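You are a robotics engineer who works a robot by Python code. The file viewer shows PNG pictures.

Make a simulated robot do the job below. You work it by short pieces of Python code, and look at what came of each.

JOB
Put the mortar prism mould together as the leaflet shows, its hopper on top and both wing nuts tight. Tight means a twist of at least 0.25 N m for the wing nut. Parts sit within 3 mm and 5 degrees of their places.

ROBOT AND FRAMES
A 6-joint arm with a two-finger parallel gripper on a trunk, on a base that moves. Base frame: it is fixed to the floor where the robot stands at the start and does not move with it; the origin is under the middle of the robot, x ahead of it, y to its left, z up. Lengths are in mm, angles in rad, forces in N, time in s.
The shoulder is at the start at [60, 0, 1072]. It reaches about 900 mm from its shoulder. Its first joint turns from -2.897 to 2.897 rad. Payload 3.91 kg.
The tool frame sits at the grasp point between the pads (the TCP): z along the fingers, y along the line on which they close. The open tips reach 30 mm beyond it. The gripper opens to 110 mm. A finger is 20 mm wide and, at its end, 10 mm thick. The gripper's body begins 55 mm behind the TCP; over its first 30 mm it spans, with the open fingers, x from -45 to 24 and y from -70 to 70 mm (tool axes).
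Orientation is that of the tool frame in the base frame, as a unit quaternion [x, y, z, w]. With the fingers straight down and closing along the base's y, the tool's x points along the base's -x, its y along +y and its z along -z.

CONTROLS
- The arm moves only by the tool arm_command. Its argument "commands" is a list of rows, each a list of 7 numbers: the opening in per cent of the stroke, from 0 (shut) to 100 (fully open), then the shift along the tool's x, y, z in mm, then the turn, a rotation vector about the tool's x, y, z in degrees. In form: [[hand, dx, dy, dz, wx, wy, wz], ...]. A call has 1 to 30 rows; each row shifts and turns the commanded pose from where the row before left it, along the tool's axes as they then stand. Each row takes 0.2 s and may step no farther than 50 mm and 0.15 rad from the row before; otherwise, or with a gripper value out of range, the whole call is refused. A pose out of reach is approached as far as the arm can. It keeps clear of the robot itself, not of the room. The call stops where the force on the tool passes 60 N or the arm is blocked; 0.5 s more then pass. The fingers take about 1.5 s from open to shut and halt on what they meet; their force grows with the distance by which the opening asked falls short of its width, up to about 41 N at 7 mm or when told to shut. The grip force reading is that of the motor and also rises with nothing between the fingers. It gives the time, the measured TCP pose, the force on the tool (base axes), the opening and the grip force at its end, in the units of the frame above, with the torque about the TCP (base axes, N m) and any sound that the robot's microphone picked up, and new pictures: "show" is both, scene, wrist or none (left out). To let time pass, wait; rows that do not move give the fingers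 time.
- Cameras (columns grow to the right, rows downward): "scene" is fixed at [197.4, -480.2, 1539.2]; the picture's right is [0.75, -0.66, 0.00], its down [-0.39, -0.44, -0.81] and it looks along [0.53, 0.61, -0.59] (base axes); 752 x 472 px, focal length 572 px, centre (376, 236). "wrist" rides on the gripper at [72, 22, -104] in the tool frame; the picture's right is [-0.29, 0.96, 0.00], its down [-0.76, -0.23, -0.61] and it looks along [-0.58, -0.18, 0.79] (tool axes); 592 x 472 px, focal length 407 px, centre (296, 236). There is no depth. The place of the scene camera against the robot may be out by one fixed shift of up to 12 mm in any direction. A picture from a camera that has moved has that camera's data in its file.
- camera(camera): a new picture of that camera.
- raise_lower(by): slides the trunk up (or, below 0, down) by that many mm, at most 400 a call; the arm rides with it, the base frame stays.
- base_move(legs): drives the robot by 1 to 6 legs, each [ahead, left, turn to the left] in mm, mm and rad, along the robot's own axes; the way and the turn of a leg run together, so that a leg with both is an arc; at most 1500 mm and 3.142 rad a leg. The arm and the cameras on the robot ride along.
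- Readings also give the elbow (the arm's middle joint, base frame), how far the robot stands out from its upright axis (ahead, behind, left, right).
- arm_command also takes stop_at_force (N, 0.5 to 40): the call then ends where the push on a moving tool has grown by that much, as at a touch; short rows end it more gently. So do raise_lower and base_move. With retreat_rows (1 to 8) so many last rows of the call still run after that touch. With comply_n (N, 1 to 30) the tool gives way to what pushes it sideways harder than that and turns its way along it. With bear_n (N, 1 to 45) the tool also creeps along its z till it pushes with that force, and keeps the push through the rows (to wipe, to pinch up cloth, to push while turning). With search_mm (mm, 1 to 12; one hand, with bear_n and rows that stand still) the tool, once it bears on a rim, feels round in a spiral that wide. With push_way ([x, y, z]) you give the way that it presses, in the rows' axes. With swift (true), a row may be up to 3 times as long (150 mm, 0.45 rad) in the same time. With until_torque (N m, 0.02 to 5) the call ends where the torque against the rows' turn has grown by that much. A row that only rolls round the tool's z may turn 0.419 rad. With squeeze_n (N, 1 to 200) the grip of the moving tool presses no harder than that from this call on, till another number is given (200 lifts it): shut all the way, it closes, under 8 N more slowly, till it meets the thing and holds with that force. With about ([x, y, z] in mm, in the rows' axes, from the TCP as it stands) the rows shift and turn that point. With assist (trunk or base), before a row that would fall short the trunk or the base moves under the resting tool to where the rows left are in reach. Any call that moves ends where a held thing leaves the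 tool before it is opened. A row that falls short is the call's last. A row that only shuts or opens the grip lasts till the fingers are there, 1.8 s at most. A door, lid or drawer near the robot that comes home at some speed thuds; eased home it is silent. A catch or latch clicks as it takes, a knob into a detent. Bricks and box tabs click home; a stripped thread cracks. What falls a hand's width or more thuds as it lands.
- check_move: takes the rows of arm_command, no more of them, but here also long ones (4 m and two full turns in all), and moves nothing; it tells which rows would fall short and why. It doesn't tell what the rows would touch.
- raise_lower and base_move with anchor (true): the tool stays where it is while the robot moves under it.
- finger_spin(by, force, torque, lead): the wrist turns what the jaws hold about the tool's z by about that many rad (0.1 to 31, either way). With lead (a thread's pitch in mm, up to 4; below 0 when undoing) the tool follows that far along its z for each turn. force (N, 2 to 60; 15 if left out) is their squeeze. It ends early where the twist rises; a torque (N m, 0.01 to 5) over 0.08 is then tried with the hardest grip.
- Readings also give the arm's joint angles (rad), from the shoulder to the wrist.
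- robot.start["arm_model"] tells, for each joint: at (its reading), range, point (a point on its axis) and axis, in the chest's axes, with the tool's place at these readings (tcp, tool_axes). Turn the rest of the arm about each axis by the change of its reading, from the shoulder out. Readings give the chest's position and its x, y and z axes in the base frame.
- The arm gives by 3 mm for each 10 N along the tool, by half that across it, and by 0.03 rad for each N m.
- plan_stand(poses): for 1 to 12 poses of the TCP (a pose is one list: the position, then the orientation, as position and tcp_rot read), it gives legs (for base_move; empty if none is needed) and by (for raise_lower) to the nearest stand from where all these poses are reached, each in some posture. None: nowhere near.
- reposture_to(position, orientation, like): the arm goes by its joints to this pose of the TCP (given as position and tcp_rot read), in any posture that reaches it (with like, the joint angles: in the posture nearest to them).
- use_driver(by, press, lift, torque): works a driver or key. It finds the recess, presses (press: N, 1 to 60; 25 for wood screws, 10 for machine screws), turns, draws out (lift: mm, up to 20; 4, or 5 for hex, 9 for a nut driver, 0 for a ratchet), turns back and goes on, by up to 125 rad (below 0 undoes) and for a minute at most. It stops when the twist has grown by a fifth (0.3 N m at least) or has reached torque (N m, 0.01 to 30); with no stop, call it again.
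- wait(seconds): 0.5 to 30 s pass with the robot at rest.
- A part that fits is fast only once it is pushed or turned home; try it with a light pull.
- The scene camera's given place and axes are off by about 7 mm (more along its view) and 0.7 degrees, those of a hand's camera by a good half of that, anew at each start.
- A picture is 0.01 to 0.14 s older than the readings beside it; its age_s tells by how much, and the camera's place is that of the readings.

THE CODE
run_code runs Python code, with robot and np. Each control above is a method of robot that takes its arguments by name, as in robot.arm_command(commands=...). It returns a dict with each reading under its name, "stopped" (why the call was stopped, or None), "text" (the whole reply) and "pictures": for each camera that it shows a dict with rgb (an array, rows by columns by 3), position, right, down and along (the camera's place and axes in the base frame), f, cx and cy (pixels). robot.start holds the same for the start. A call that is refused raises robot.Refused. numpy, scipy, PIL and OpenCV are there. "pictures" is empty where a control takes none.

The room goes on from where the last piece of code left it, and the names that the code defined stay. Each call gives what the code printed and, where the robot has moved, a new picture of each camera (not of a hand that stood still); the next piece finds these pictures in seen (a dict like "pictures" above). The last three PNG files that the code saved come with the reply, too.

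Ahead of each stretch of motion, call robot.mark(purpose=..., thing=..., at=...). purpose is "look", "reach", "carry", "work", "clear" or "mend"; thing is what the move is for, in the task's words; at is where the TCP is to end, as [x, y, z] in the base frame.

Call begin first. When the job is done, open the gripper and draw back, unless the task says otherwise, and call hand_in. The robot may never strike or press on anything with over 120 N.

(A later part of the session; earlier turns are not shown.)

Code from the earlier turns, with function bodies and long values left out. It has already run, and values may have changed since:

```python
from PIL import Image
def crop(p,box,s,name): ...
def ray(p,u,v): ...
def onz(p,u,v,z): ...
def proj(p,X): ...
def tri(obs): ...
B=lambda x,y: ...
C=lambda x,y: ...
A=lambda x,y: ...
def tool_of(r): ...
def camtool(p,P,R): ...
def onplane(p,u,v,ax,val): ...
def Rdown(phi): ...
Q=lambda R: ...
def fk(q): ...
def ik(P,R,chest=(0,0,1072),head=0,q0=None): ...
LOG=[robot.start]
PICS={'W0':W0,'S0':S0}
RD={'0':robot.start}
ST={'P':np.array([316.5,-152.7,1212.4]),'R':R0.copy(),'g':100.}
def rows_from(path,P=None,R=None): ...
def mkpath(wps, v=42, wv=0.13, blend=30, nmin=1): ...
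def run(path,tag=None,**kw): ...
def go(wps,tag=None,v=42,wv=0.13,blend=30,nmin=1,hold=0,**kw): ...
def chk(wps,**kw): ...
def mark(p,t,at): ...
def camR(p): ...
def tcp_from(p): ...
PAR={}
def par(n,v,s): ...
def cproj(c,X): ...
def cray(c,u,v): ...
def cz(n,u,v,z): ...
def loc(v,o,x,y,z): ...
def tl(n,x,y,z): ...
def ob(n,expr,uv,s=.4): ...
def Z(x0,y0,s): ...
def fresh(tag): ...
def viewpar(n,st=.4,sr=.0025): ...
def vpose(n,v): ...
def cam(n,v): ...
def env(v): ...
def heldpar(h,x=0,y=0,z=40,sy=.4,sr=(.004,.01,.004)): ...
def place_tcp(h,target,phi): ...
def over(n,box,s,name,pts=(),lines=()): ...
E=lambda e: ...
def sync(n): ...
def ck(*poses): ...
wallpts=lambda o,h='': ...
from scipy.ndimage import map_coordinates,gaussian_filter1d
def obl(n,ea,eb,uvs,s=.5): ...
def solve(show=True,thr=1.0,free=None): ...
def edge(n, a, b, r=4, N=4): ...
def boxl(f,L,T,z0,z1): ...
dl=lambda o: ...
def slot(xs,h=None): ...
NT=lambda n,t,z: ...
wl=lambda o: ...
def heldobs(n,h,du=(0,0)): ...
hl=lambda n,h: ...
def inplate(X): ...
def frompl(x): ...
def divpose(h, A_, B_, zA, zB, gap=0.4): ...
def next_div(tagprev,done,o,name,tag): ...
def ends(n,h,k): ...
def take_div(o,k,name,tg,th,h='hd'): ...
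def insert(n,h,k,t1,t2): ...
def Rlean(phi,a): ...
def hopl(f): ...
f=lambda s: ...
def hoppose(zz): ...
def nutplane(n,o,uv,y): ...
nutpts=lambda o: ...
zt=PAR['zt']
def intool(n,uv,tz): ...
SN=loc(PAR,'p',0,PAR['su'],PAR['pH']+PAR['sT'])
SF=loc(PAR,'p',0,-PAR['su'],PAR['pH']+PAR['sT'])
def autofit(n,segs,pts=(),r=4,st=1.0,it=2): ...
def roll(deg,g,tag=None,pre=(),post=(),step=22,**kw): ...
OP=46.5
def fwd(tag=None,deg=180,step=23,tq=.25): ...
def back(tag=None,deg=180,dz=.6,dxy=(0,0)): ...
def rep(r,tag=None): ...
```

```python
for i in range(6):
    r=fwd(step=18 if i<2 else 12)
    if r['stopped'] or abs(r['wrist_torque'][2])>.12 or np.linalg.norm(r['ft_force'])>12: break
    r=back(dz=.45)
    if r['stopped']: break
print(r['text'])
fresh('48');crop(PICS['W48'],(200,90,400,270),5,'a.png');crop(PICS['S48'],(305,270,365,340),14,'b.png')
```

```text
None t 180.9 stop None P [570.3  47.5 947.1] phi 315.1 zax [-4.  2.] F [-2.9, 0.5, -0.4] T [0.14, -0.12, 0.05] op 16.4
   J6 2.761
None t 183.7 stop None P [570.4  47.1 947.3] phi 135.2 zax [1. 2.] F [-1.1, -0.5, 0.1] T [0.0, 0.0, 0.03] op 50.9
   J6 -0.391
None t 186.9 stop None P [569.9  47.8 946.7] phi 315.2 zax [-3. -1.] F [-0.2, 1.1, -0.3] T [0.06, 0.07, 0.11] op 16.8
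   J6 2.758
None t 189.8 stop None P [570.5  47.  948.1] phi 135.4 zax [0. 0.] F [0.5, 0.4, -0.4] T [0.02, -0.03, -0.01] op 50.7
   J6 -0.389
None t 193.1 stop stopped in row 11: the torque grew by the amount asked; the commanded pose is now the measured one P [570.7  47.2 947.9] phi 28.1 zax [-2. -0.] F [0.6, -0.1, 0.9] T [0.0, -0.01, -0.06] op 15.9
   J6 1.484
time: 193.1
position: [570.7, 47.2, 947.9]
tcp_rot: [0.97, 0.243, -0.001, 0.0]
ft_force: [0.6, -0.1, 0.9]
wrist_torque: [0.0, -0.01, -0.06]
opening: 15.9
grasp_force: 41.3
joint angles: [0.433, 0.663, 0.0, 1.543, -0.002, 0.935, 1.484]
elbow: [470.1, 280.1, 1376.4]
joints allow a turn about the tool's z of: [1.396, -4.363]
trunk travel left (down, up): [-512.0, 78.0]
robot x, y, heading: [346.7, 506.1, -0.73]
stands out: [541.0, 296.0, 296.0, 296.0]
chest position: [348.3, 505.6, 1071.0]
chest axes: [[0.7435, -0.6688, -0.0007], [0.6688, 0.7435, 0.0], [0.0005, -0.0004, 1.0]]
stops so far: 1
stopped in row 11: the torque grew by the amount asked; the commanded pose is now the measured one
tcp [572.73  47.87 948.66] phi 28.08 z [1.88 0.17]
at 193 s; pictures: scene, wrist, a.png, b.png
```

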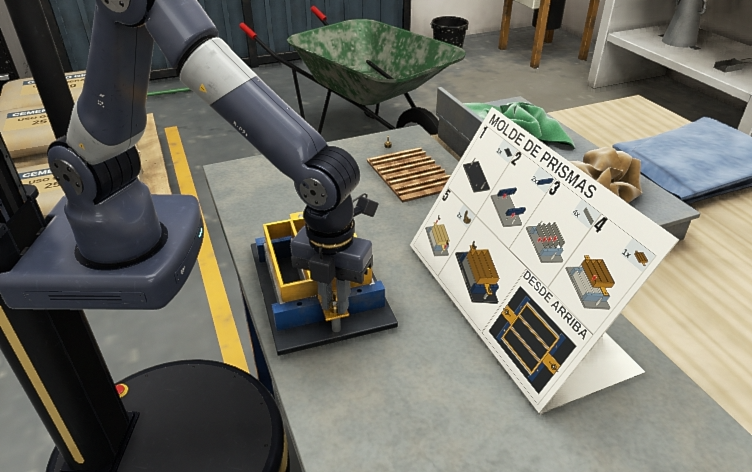

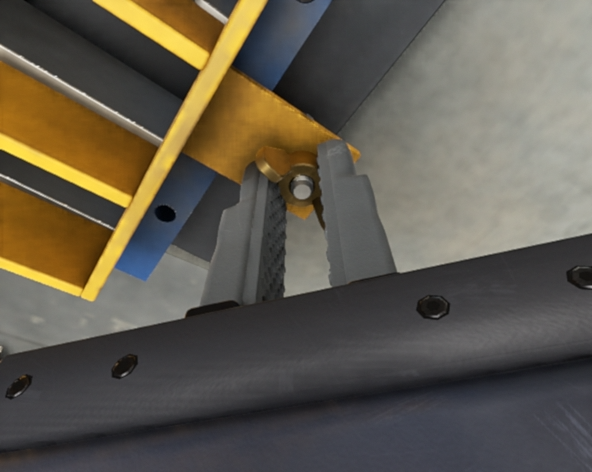

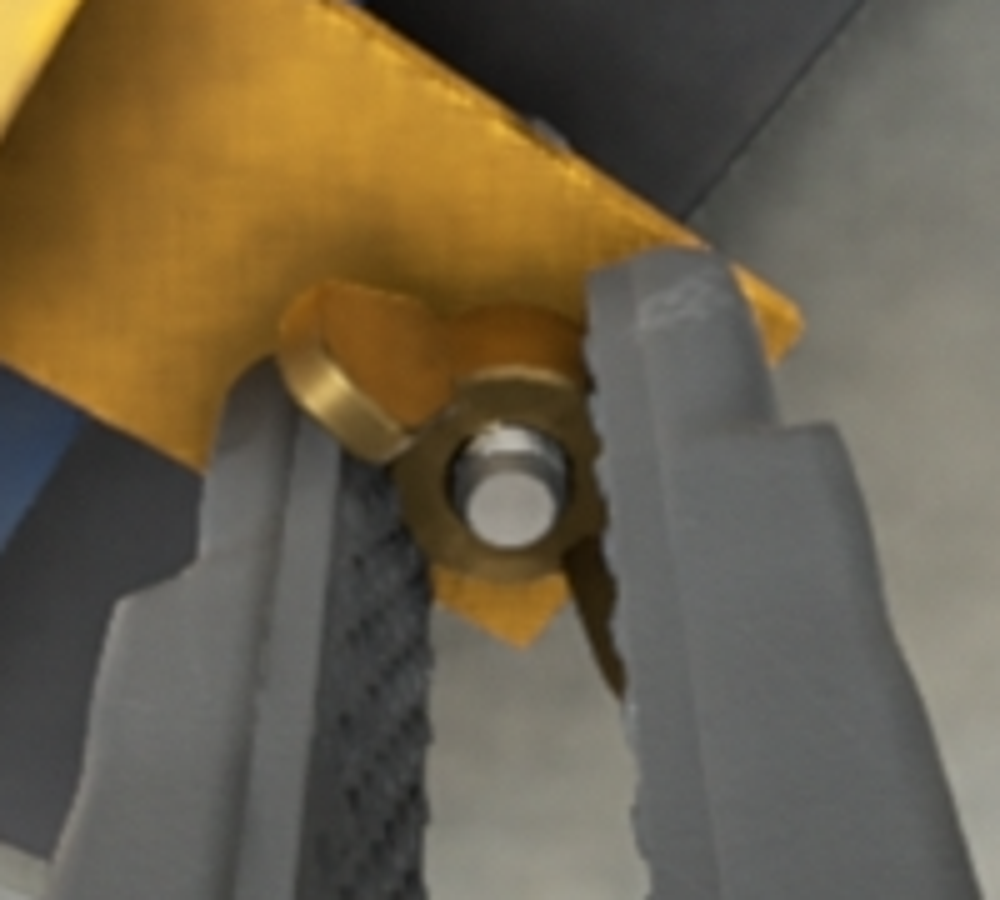

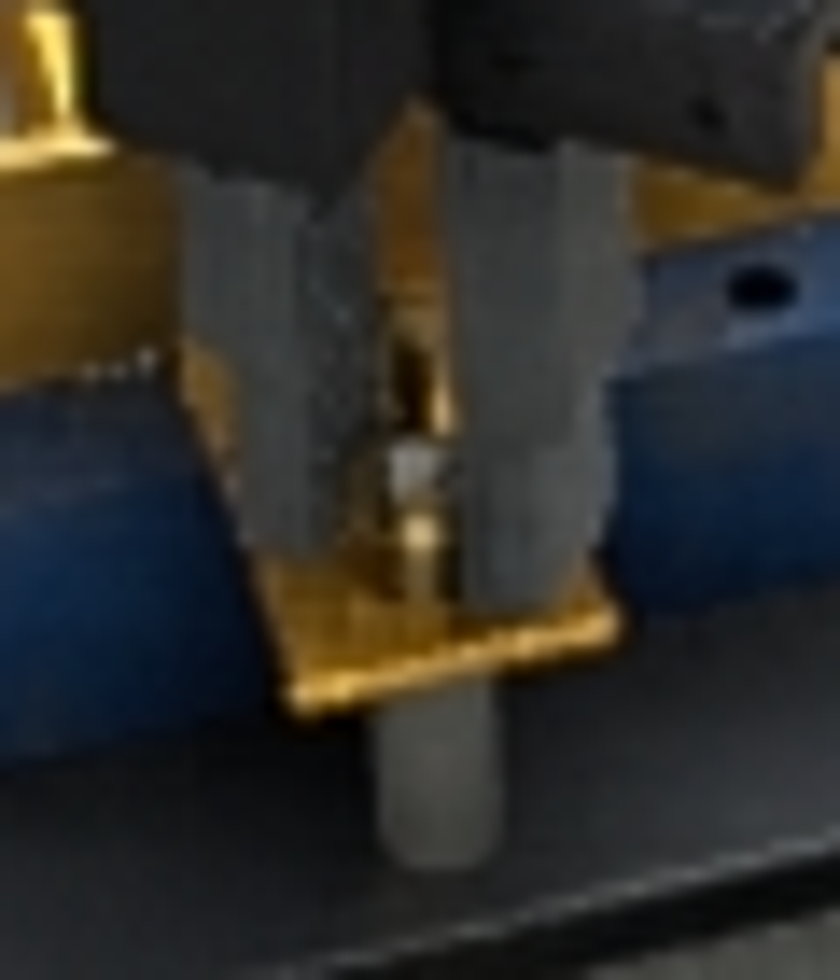

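```python
def tighten(target=.42,n=14,d=1.0):
    for i in range(n):
        r=roll(d,0,post=[[0]*7]*2)
        t=r['wrist_torque'][2]
        if t>=target or r['stopped']: break
        d=1.0 if t<.25 else .7
    return r
r=tighten(n=6)
fresh('49');crop(PICS['W49'],(200,90,400,270),5,'a.png')
```

```text
None t 193.8 stop None P [570.7  47.2 947.9] phi 27.9 zax [-0.  2.] F [0.9, -1.4, -0.2] T [0.0, -0.03, 0.07] op 15.9
    {'mean force': [0.98, -0.78, -0.27]}
   J6 1.491
None t 194.5 stop None P [570.7  47.2 947.9] phi 27.2 zax [-2.  1.] F [1.1, -0.7, 0.8] T [0.0, -0.02, 0.21] op 15.9
    {'mean force': [0.55, -0.54, 0.24]}
   J6 1.499
None t 195.2 stop None P [570.7  47.2 947.9] phi 26.4 zax [-4.  1.] F [0.9, -1.0, -0.2] T [-0.01, -0.03, 0.42] op 15.9
    {'mean force': [0.73, -0.77, 0.65]}
   J6 1.518
tcp [571.15  47.12 947.84] phi 26.21 z [-0.45 -0.39]
at 195 s; pictures: scene, wrist, a.png
```

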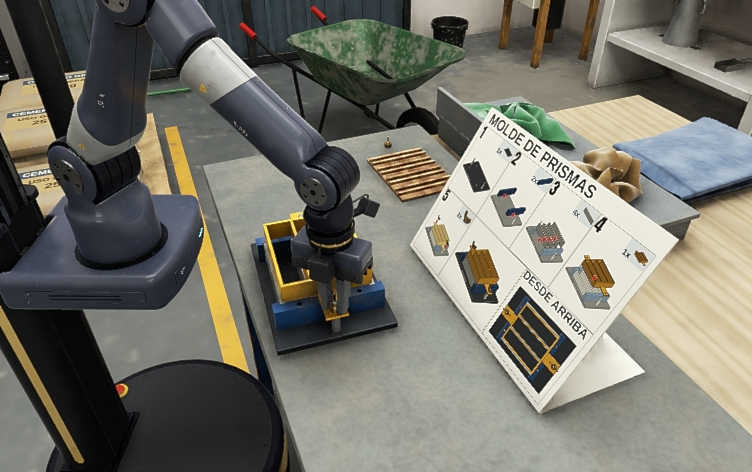

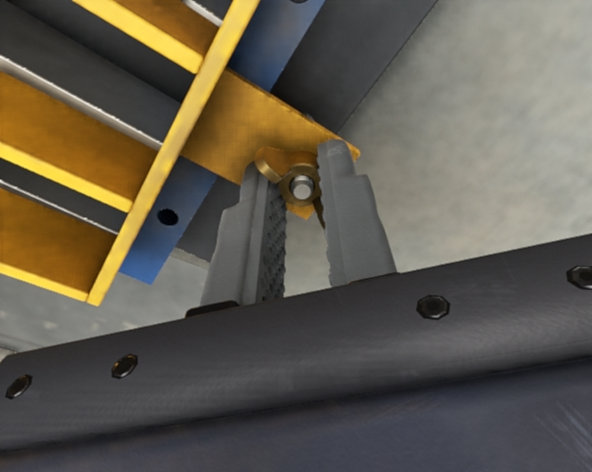

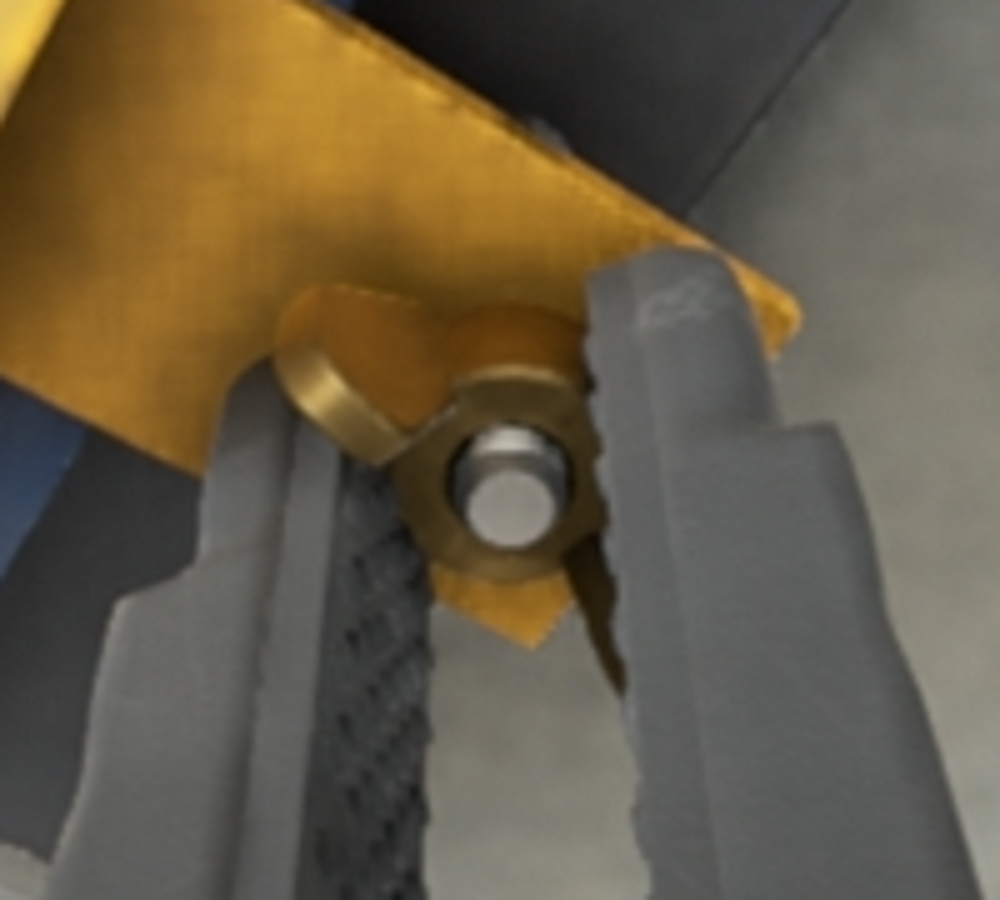

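```python
ims=[np.array(crop(PICS[n],(250,205,320,315),7,'a.png')) for n in('S39','S47','S49')]
Image.fromarray(np.hstack(ims)).save('a.png')
ims=[np.array(crop(PICS[n],(310,240,390,340),6,'b.png')) for n in('S39','S47','S49')]
Image.fromarray(np.hstack(ims)).save('b.png')
```

```text
at 195 s; pictures: a.png, b.png
```

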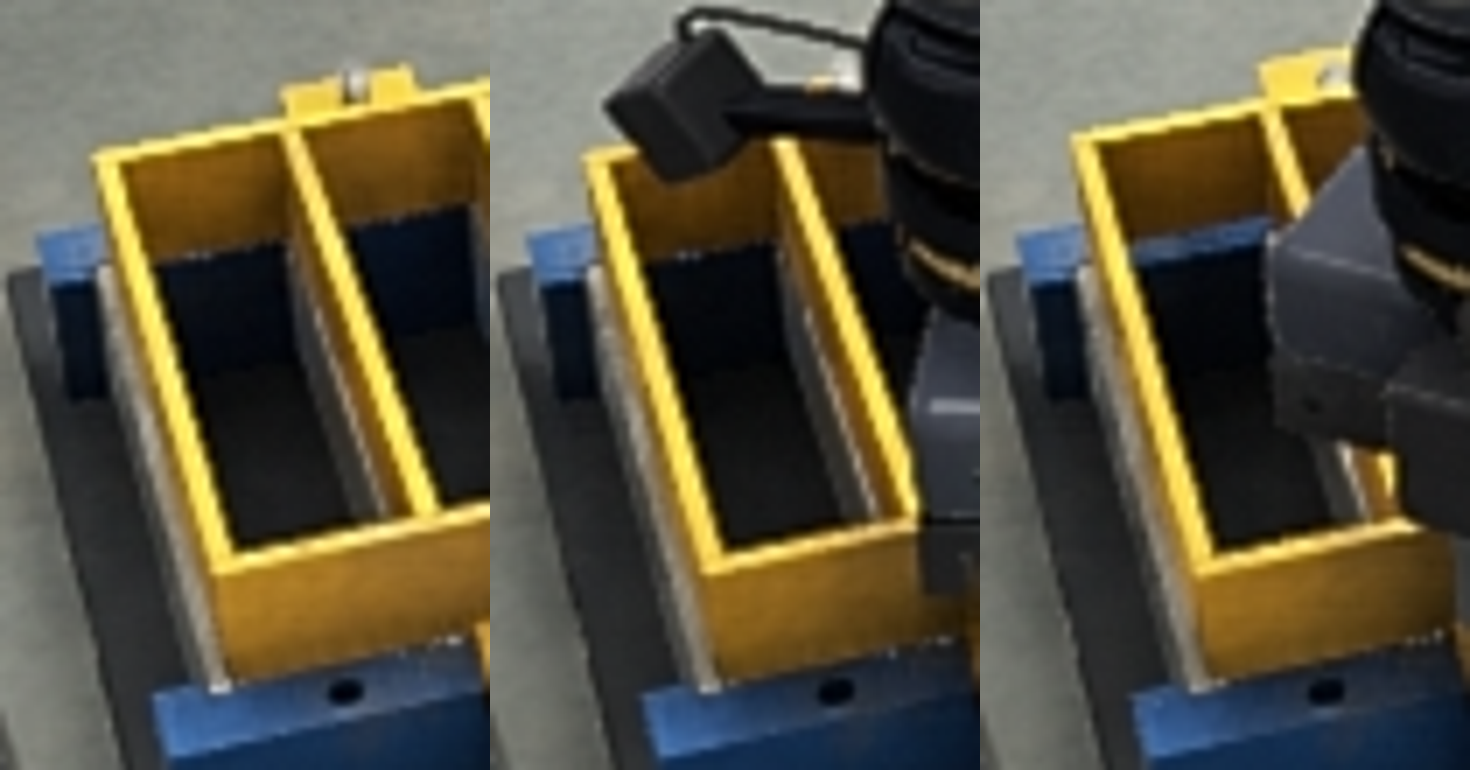

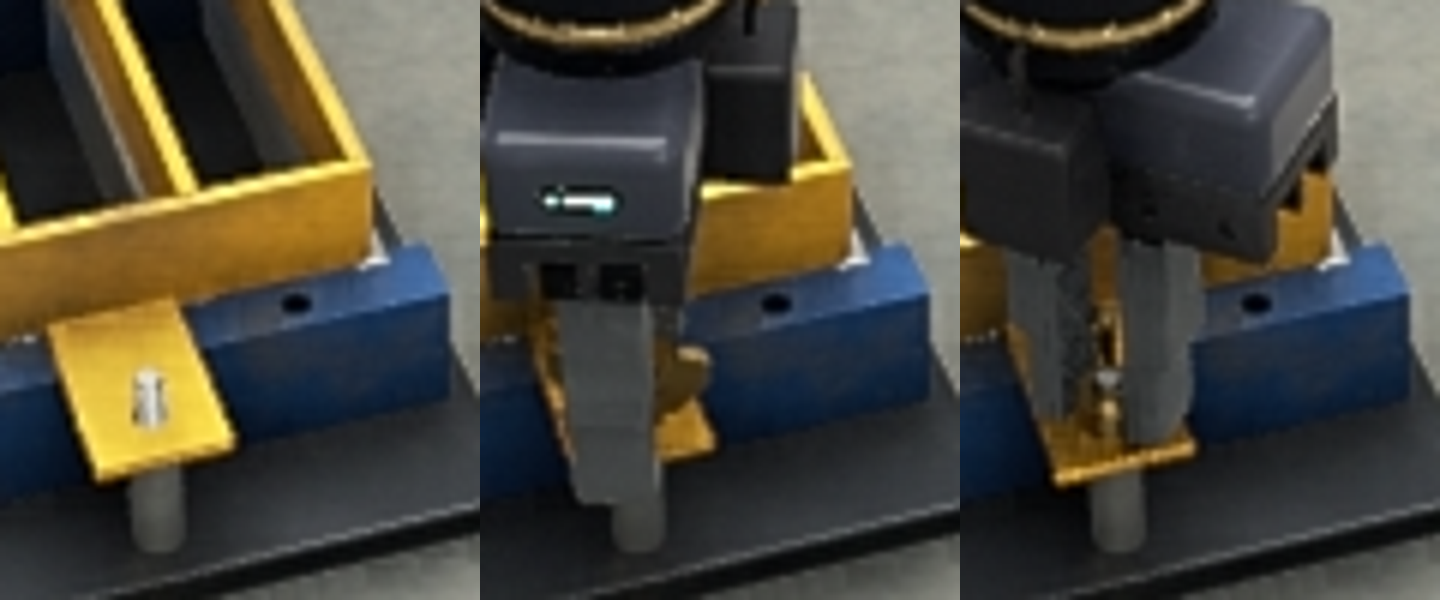

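```python
def lift(n):
    # rise of the hopper's far end wall in the scene picture, in mm
    out=[]
    for m in('S39',n):
        im=np.asarray(PICS[m]['rgb']).astype(float);y=im[...,0]-im[...,2]
        g=y[228:250,275:286].mean(1);d=-np.diff(gaussian_filter1d(g,.7));i=d[6:].argmax()+6
        w=d[i-2:i+3].clip(0);out.append((w*np.arange(i-2,i+3)).sum()/w.sum())
    c=cam('S39',PAR);X=frompl([50,-80,40]);k=(cproj(c,X)-cproj(c,X+[0,0,1]))[1]
    return (out[0]-out[1])/k
print([ (n,round(lift(n),2)) for n in('S46','S47','S48','S49')])
mark('mend','first wing nut',[SN[0],SN[1],948.5])
r=roll(-245,0,'50',pre=[[0,0,0,-.4,0,0,-4],[0,0,0,0,0,0,0]][:1],step=15);fresh('50')
print(lift('S50'))
crop(PICS['W50'],(200,90,400,270),4,'b.png')
Image.fromarray(np.hstack([np.array(crop(PICS[n],(250,205,320,315),7,'a.png')) for n in('S39','S49','S50')])).save('a.png')
```

```text
[('S46', np.float64(0.19)), ('S47', np.float64(0.26)), ('S48', np.float64(7.13)), ('S49', np.float64(7.07))]
50 t 199.2 stop None P [569.8  46.1 948.4] phi 274.6 zax [ 0. -3.] F [-3.0, -0.8, 0.3] T [0.0, 0.0, -0.03] op 15.8
   J6 -2.819
tcp [569.91  45.06 948.5 ] phi 274.50 z [ 0.04 -6.87]
0.10433829738203684
at 199 s; pictures: scene, wrist, b.png, a.png
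```

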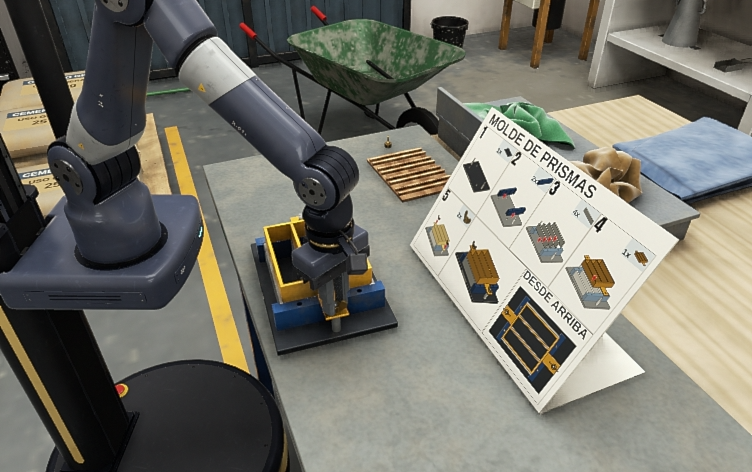

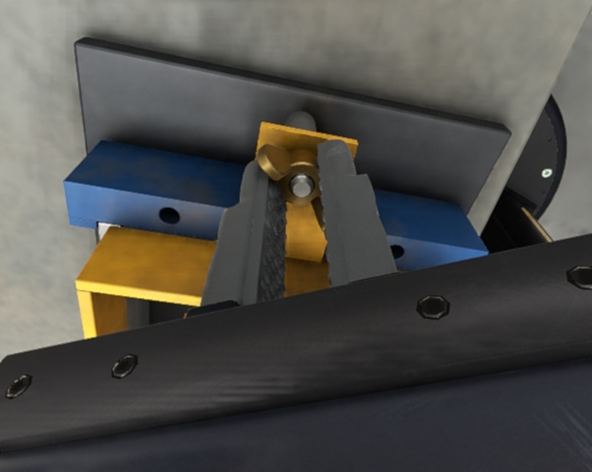

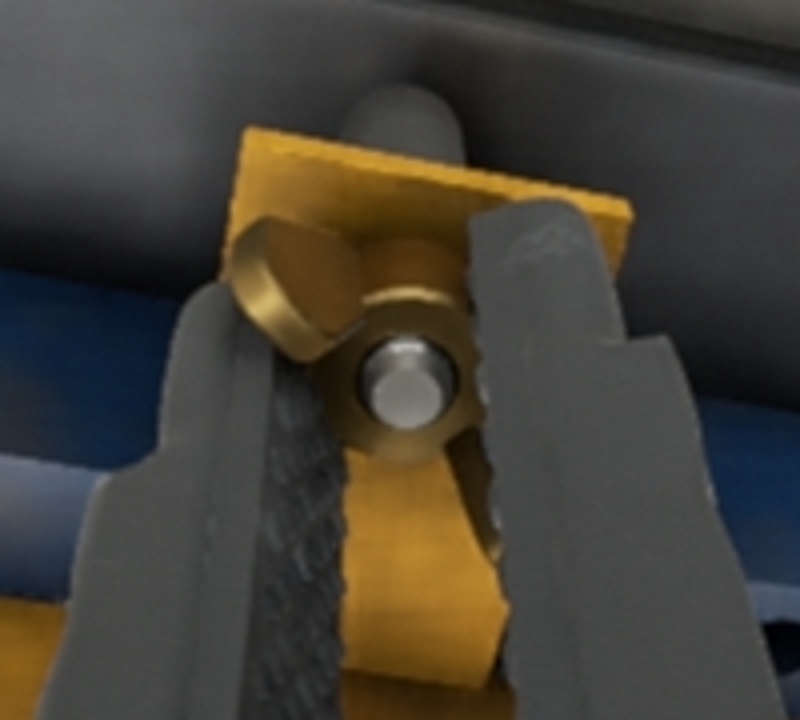

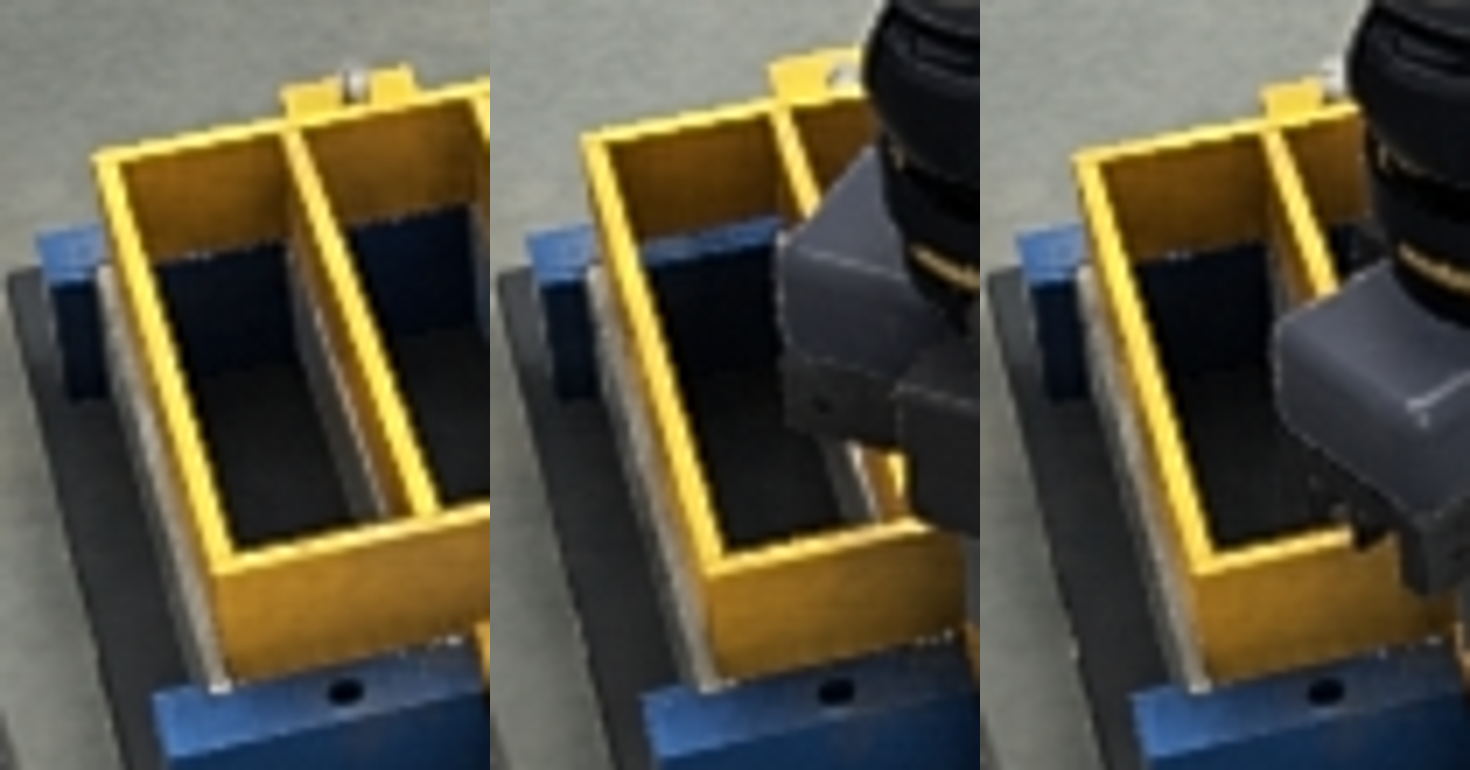

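```python
ST['P'],ST['R']=tool_of(RD['50']);P=ST['P'].copy();R=ST['R'].copy()
mark('clear','first wing nut',P+[0,0,35])
run([(P,R,28),(P+[0,0,12],R,28),(P+[0,0,35],R,28)])
G=loc(PAR,'n2',0,0,0);RG=Rdown(PAR['n2a']+180)
mark('reach','second wing nut',[G[0],G[1],892])
go([(P+[10,18,65],Rdown(271),32),(NT(640,520,1005),Rdown(250),32),([G[0]-30,G[1]-25,975],RG,32),([G[0],G[1],925],RG,32)],'51',blend=30,hold=1);fresh('51')
over('W51',(220,70,380,230),7,'a.png',nutpts('n2'));crop(PICS['S51'],(245,200,405,350),7,'c.png')
```

```text
None t 200.5 stop None P [572.4  48.2 984.1] phi 274.6 zax [ 2. -4.] F [0.1, -0.9, 0.3] T [-0.05, -0.03, 0.01] op 30.6
51 t 205.2 stop None P [1068.5  471.1  925.6] phi 226.7 zax [-5.  7.] F [0.1, 0.1, -0.4] T [-0.01, 0.0, 0.0] op 35.7
tcp [1067.13  470.41  926.34] phi 226.49 z [-6.16  3.64]
at 205 s; pictures: scene, wrist, a.png, c.png
```

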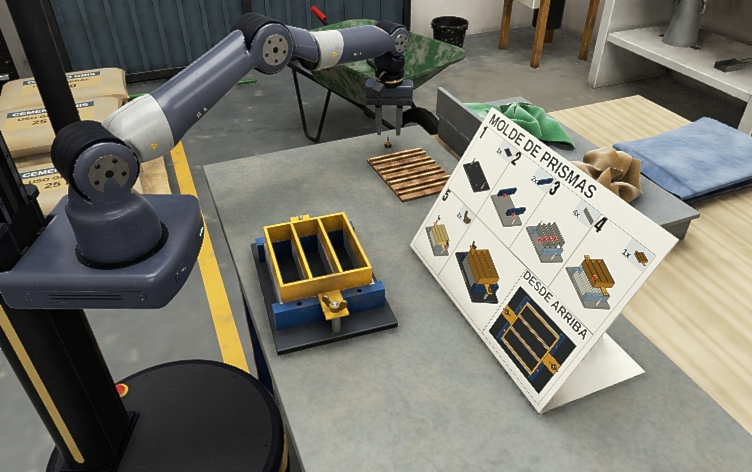

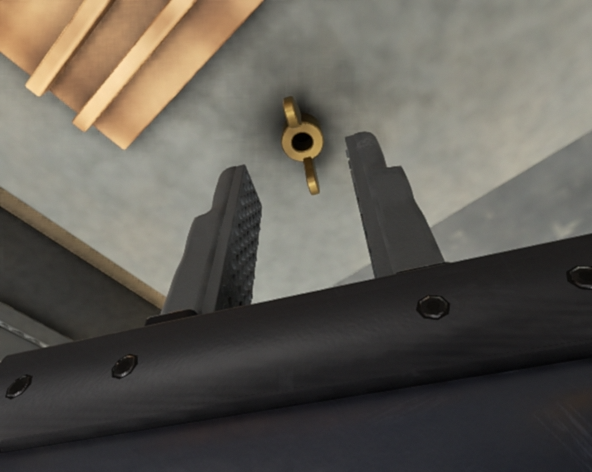

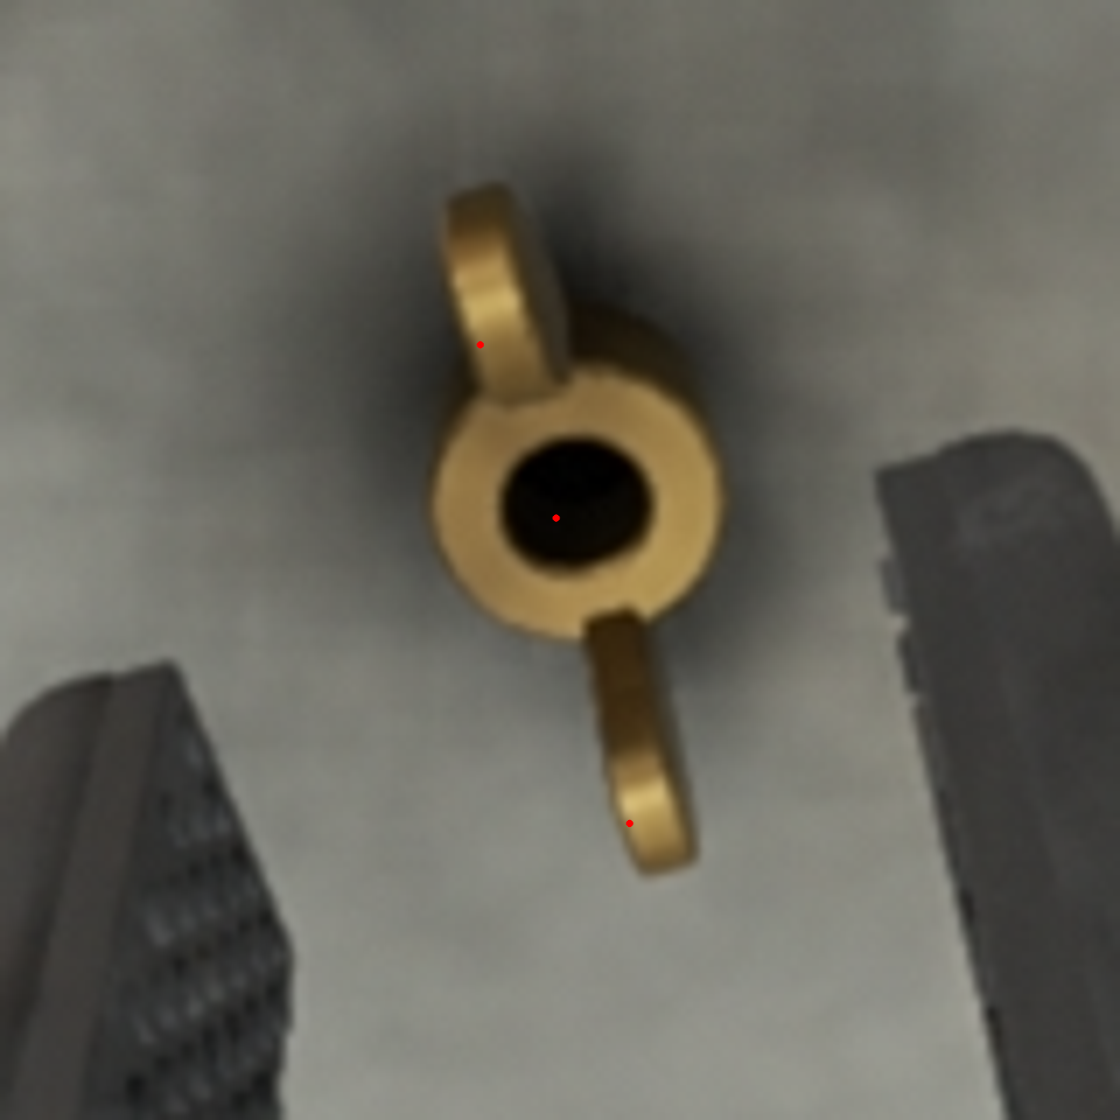

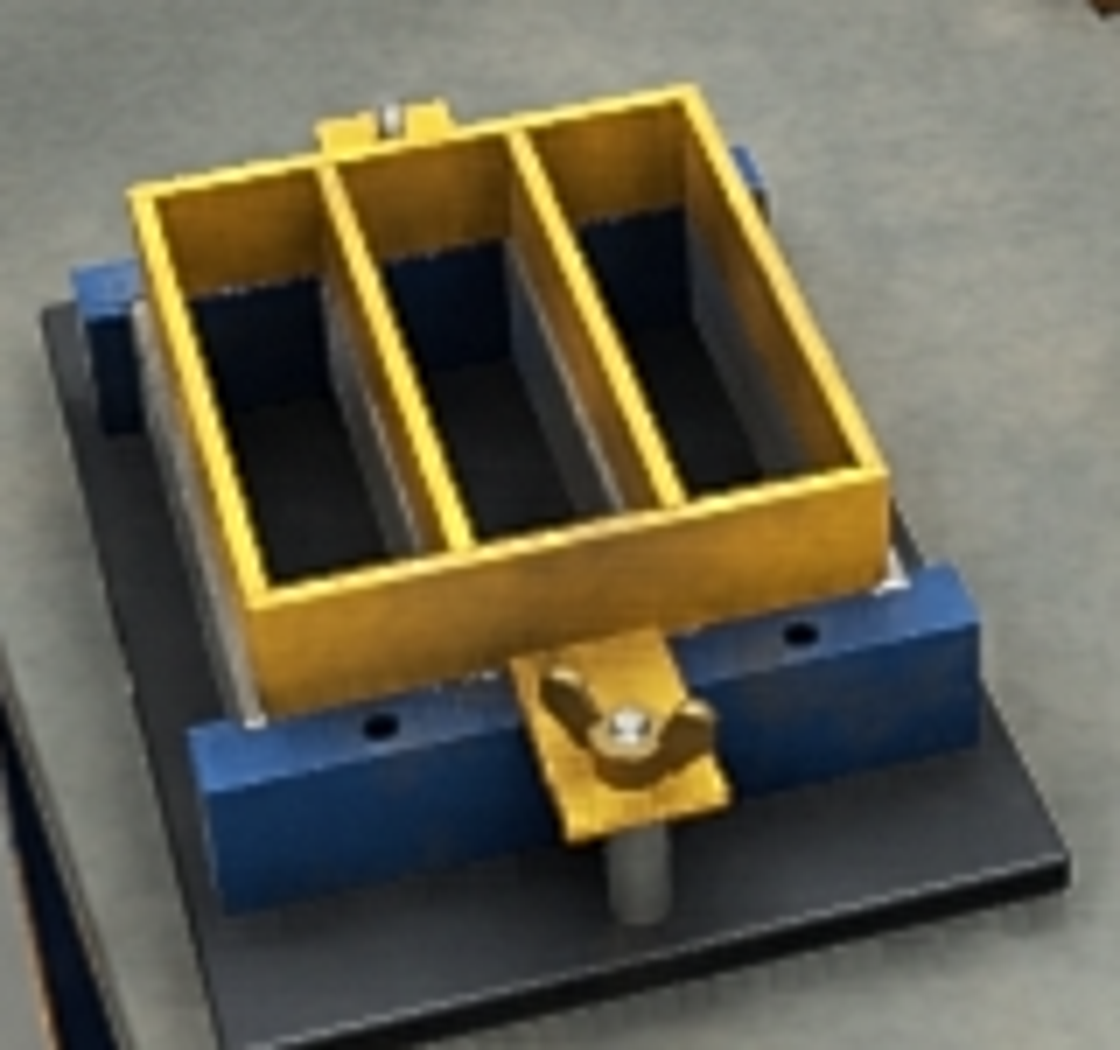

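```python
z=Z(220,70,7)
N=cz('W51',*z(576,504),zt+10);a=cz('W51',*z(488,300),zt+21.5)-cz('W51',*z(660,845),zt+21.5);ph=np.degrees(np.arctan2(a[1],a[0]))%360;print(N,ph)
sync('W51');RG=Rdown(ph)
mark('reach','second wing nut',[N[0],N[1],892.5])
path=[(np.array([N[0],N[1],h]),RG,27) for h in(917,905,897,894,892.8)]
r=run(path,'52',stop_at_force=6);fresh('52')
crop(PICS['W52'],(220,100,380,260),7,'a.png')
```

```text
[1065.83  471.    869.73] 227.0462710128117
sync [1067.13  470.41  926.34]
52 t 207.1 stop None P [1067.1  471.1  891.4] phi 227.0 zax [-1. -3.] F [0.7, -0.7, -0.1] T [0.03, 0.0, 0.0] op 29.6
tcp [1066.33  470.6   891.57] phi 226.94 z [-3.34 -0.42]
at 207 s; pictures: scene, wrist, a.png
```

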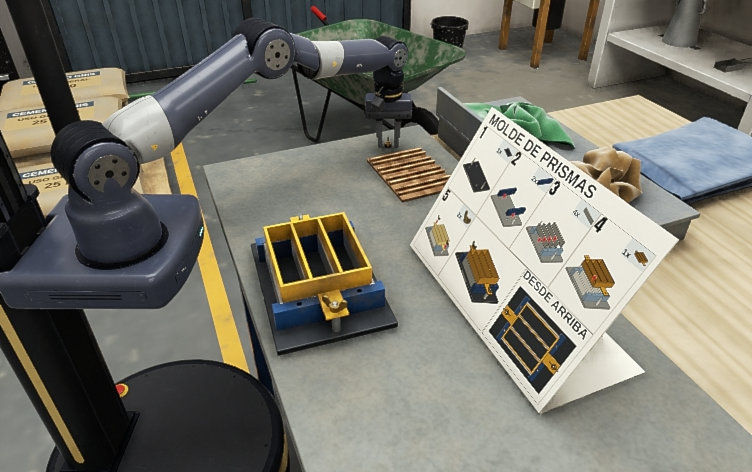

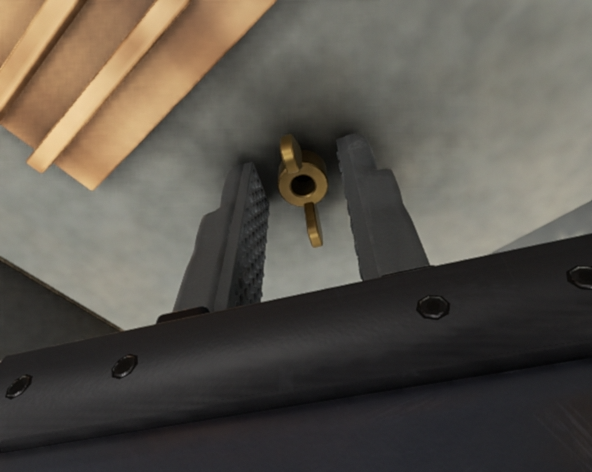

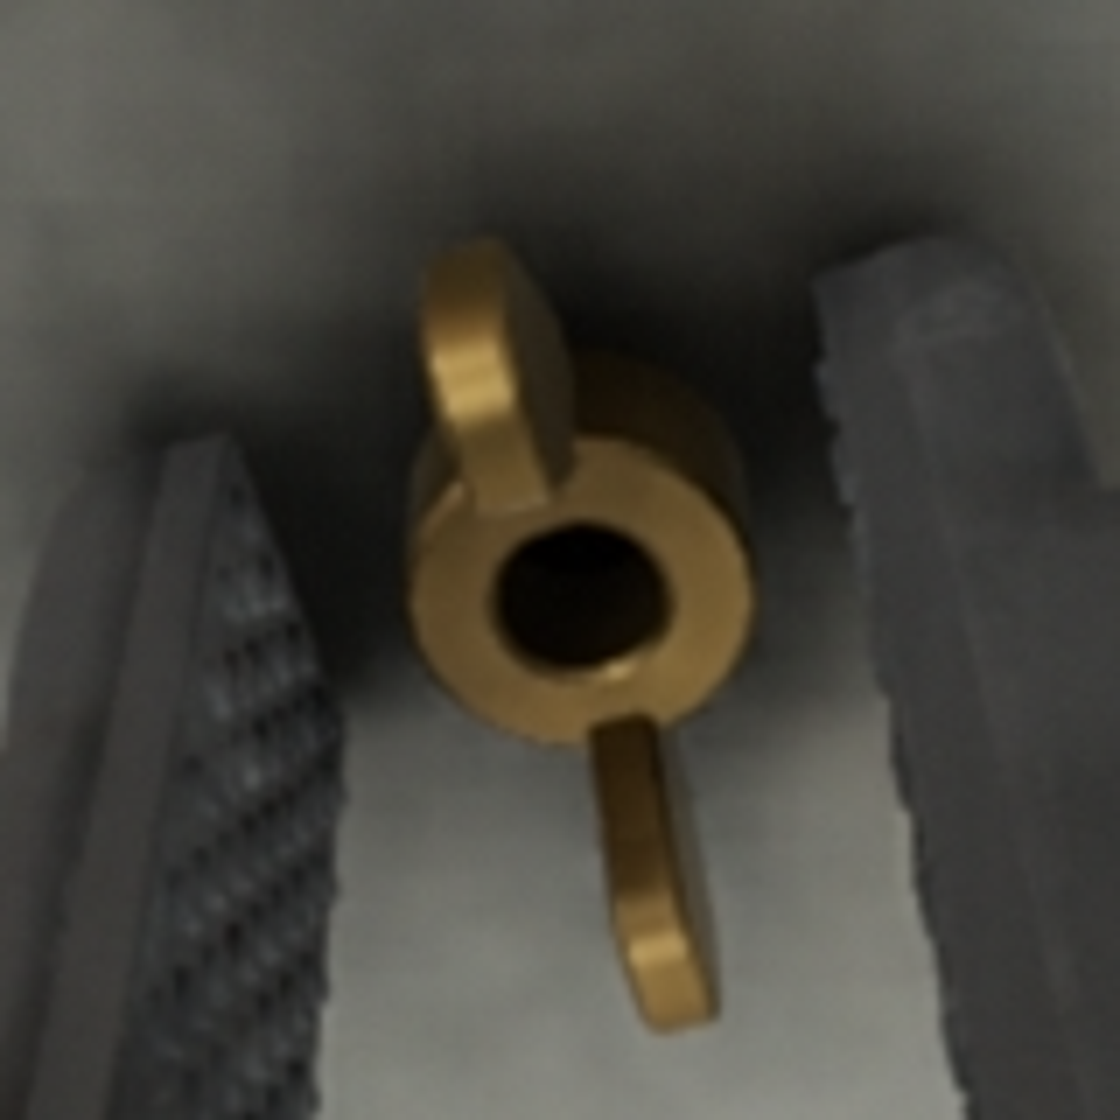

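```python
ST['P'],ST['R']=tcp_from(PICS['W52']);P=ST['P'].copy();RG=ST['R'].copy()
r=run([(P,RG,0)],'53');assert 15<r['opening']<19
mark('carry','second wing nut',[SF[0],SF[1],953])
RN=Rdown(292)
wps=[(P+[0,0,25],RG,0),(P+[-45,-22,95],Rdown(234),0),([SF[0]+4,SF[1]+2,998],Rdown(290),0),([SF[0],SF[1],970],RN,0)]
go(wps,'54',wv=.14,blend=22,hold=1);fresh('54')
over('W54',(220,80,380,260),7,'a.png',[SF,SF-[0,0,15.5]])
```

```text
53 t 207.7 stop None P [1067.8  470.3  892.9] phi 227.0 zax [3. 3.] F [0.4, -0.1, 1.1] T [0.04, 0.04, 0.01] op 16.5
    {'mean force': [-0.01, 0.11, 0.08]}
54 t 211.6 stop None P [671.6 282.1 967.5] phi 291.9 zax [ 5. -3.] F [0.0, -0.4, -0.8] T [0.02, 0.0, 0.01] op 16.5
tcp [672.05 281.09 967.  ] phi 291.84 z [ 3.1  -5.05]
at 212 s; pictures: scene, wrist, a.png
```

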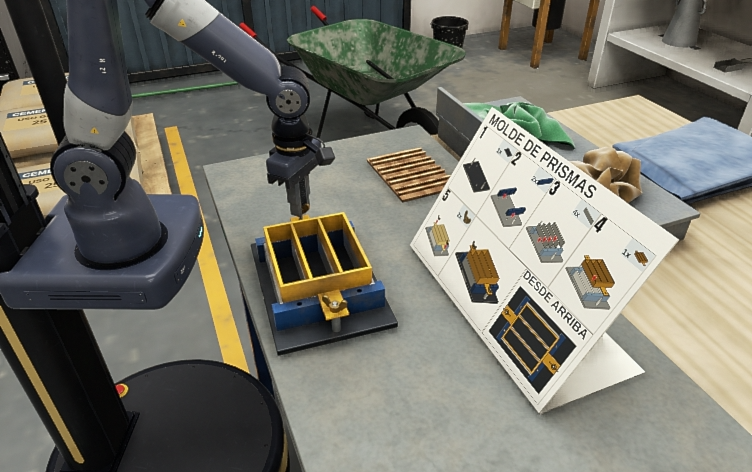

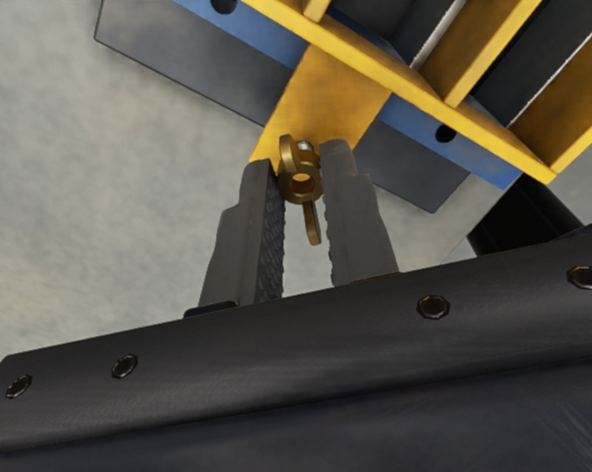

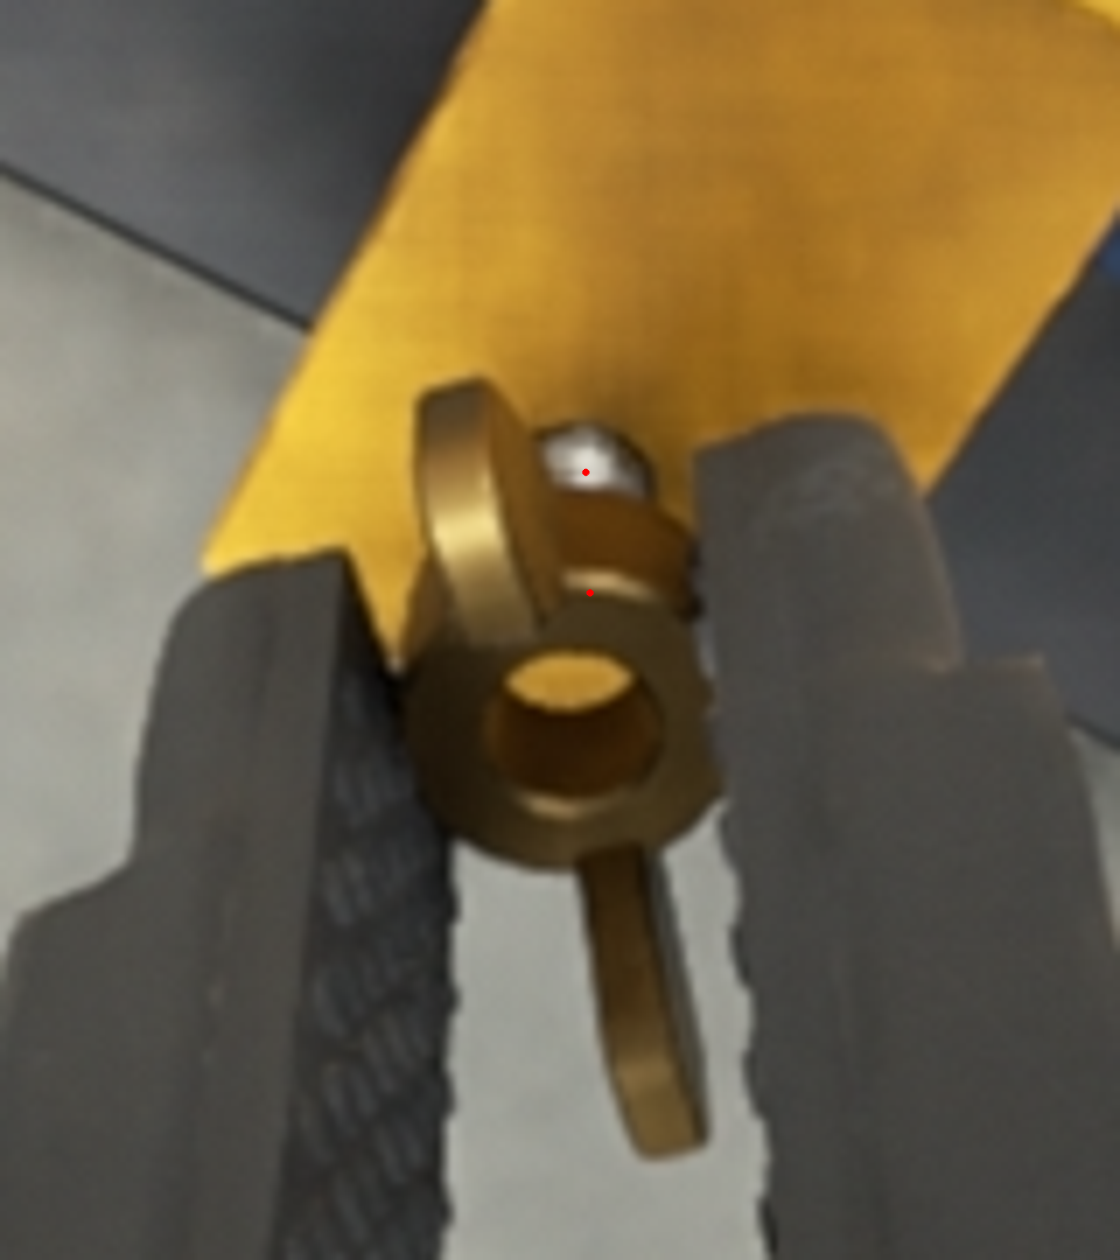

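```python
segsF=[("L('p',-pW,4-pL,pH-.7)","L('p',-pW,-122,pH-.7)",2),("L('p',pW,4-pL,pH-.7)","L('p',pW,-112,pH-.7)",2),("L('p',-92,-pL,pH-.7)","L('p',-20,-pL,pH-.7)",3),("L('p',55,-pL,pH-.7)","L('p',94,-pL,pH-.7)",2)]
autofit('W54',segsF)
z=Z(220,80,7);q=intool('W54',z(572,732),22.3)
P,R=vpose('W54',PAR);print('stud in tool',R.T@(SF-P),'nut',q,P)
circ=lambda c,r:[(c+r*np.array([np.cos(a),np.sin(a),0]),c+r*np.array([np.cos(a+.3),np.sin(a+.3),0])) for a in np.arange(0,6.28,.3)]
over('W54',(260,120,350,220),11,'a.png',[SF],circ(SF-[0,0,15],4)+circ(P+R@q,4.4)+circ(P+R@(q+[0,0,10]),4.4))
over('W54',(80,0,540,230),3.2,'b.png',[E("L('wa',hs,0,pH+wH)")],[(E(a),E(b)) for a,b,_ in segsF])
```

```text
rms 0.9174304303599171
   W54 L('p',-pW,4-pL,pH-.7)|L('p',-pW,-122,pH-.7) [-1.07  1.23]
eW54tx -0.19±0.36; eW54rx -0.0004±0.0024; eW54ty -0.89±0.31; eW54ry 0.0007±0.0023; eW54tz 0.30±0.35; eW54rz -0.0008±0.0018
rms 0.765261271660762
stud in tool [-1.45  0.65 38.33] nut [-0.02  0.11 22.3 ] [671.87 280.2  967.31]
at 212 s; pictures: a.png, b.png
```

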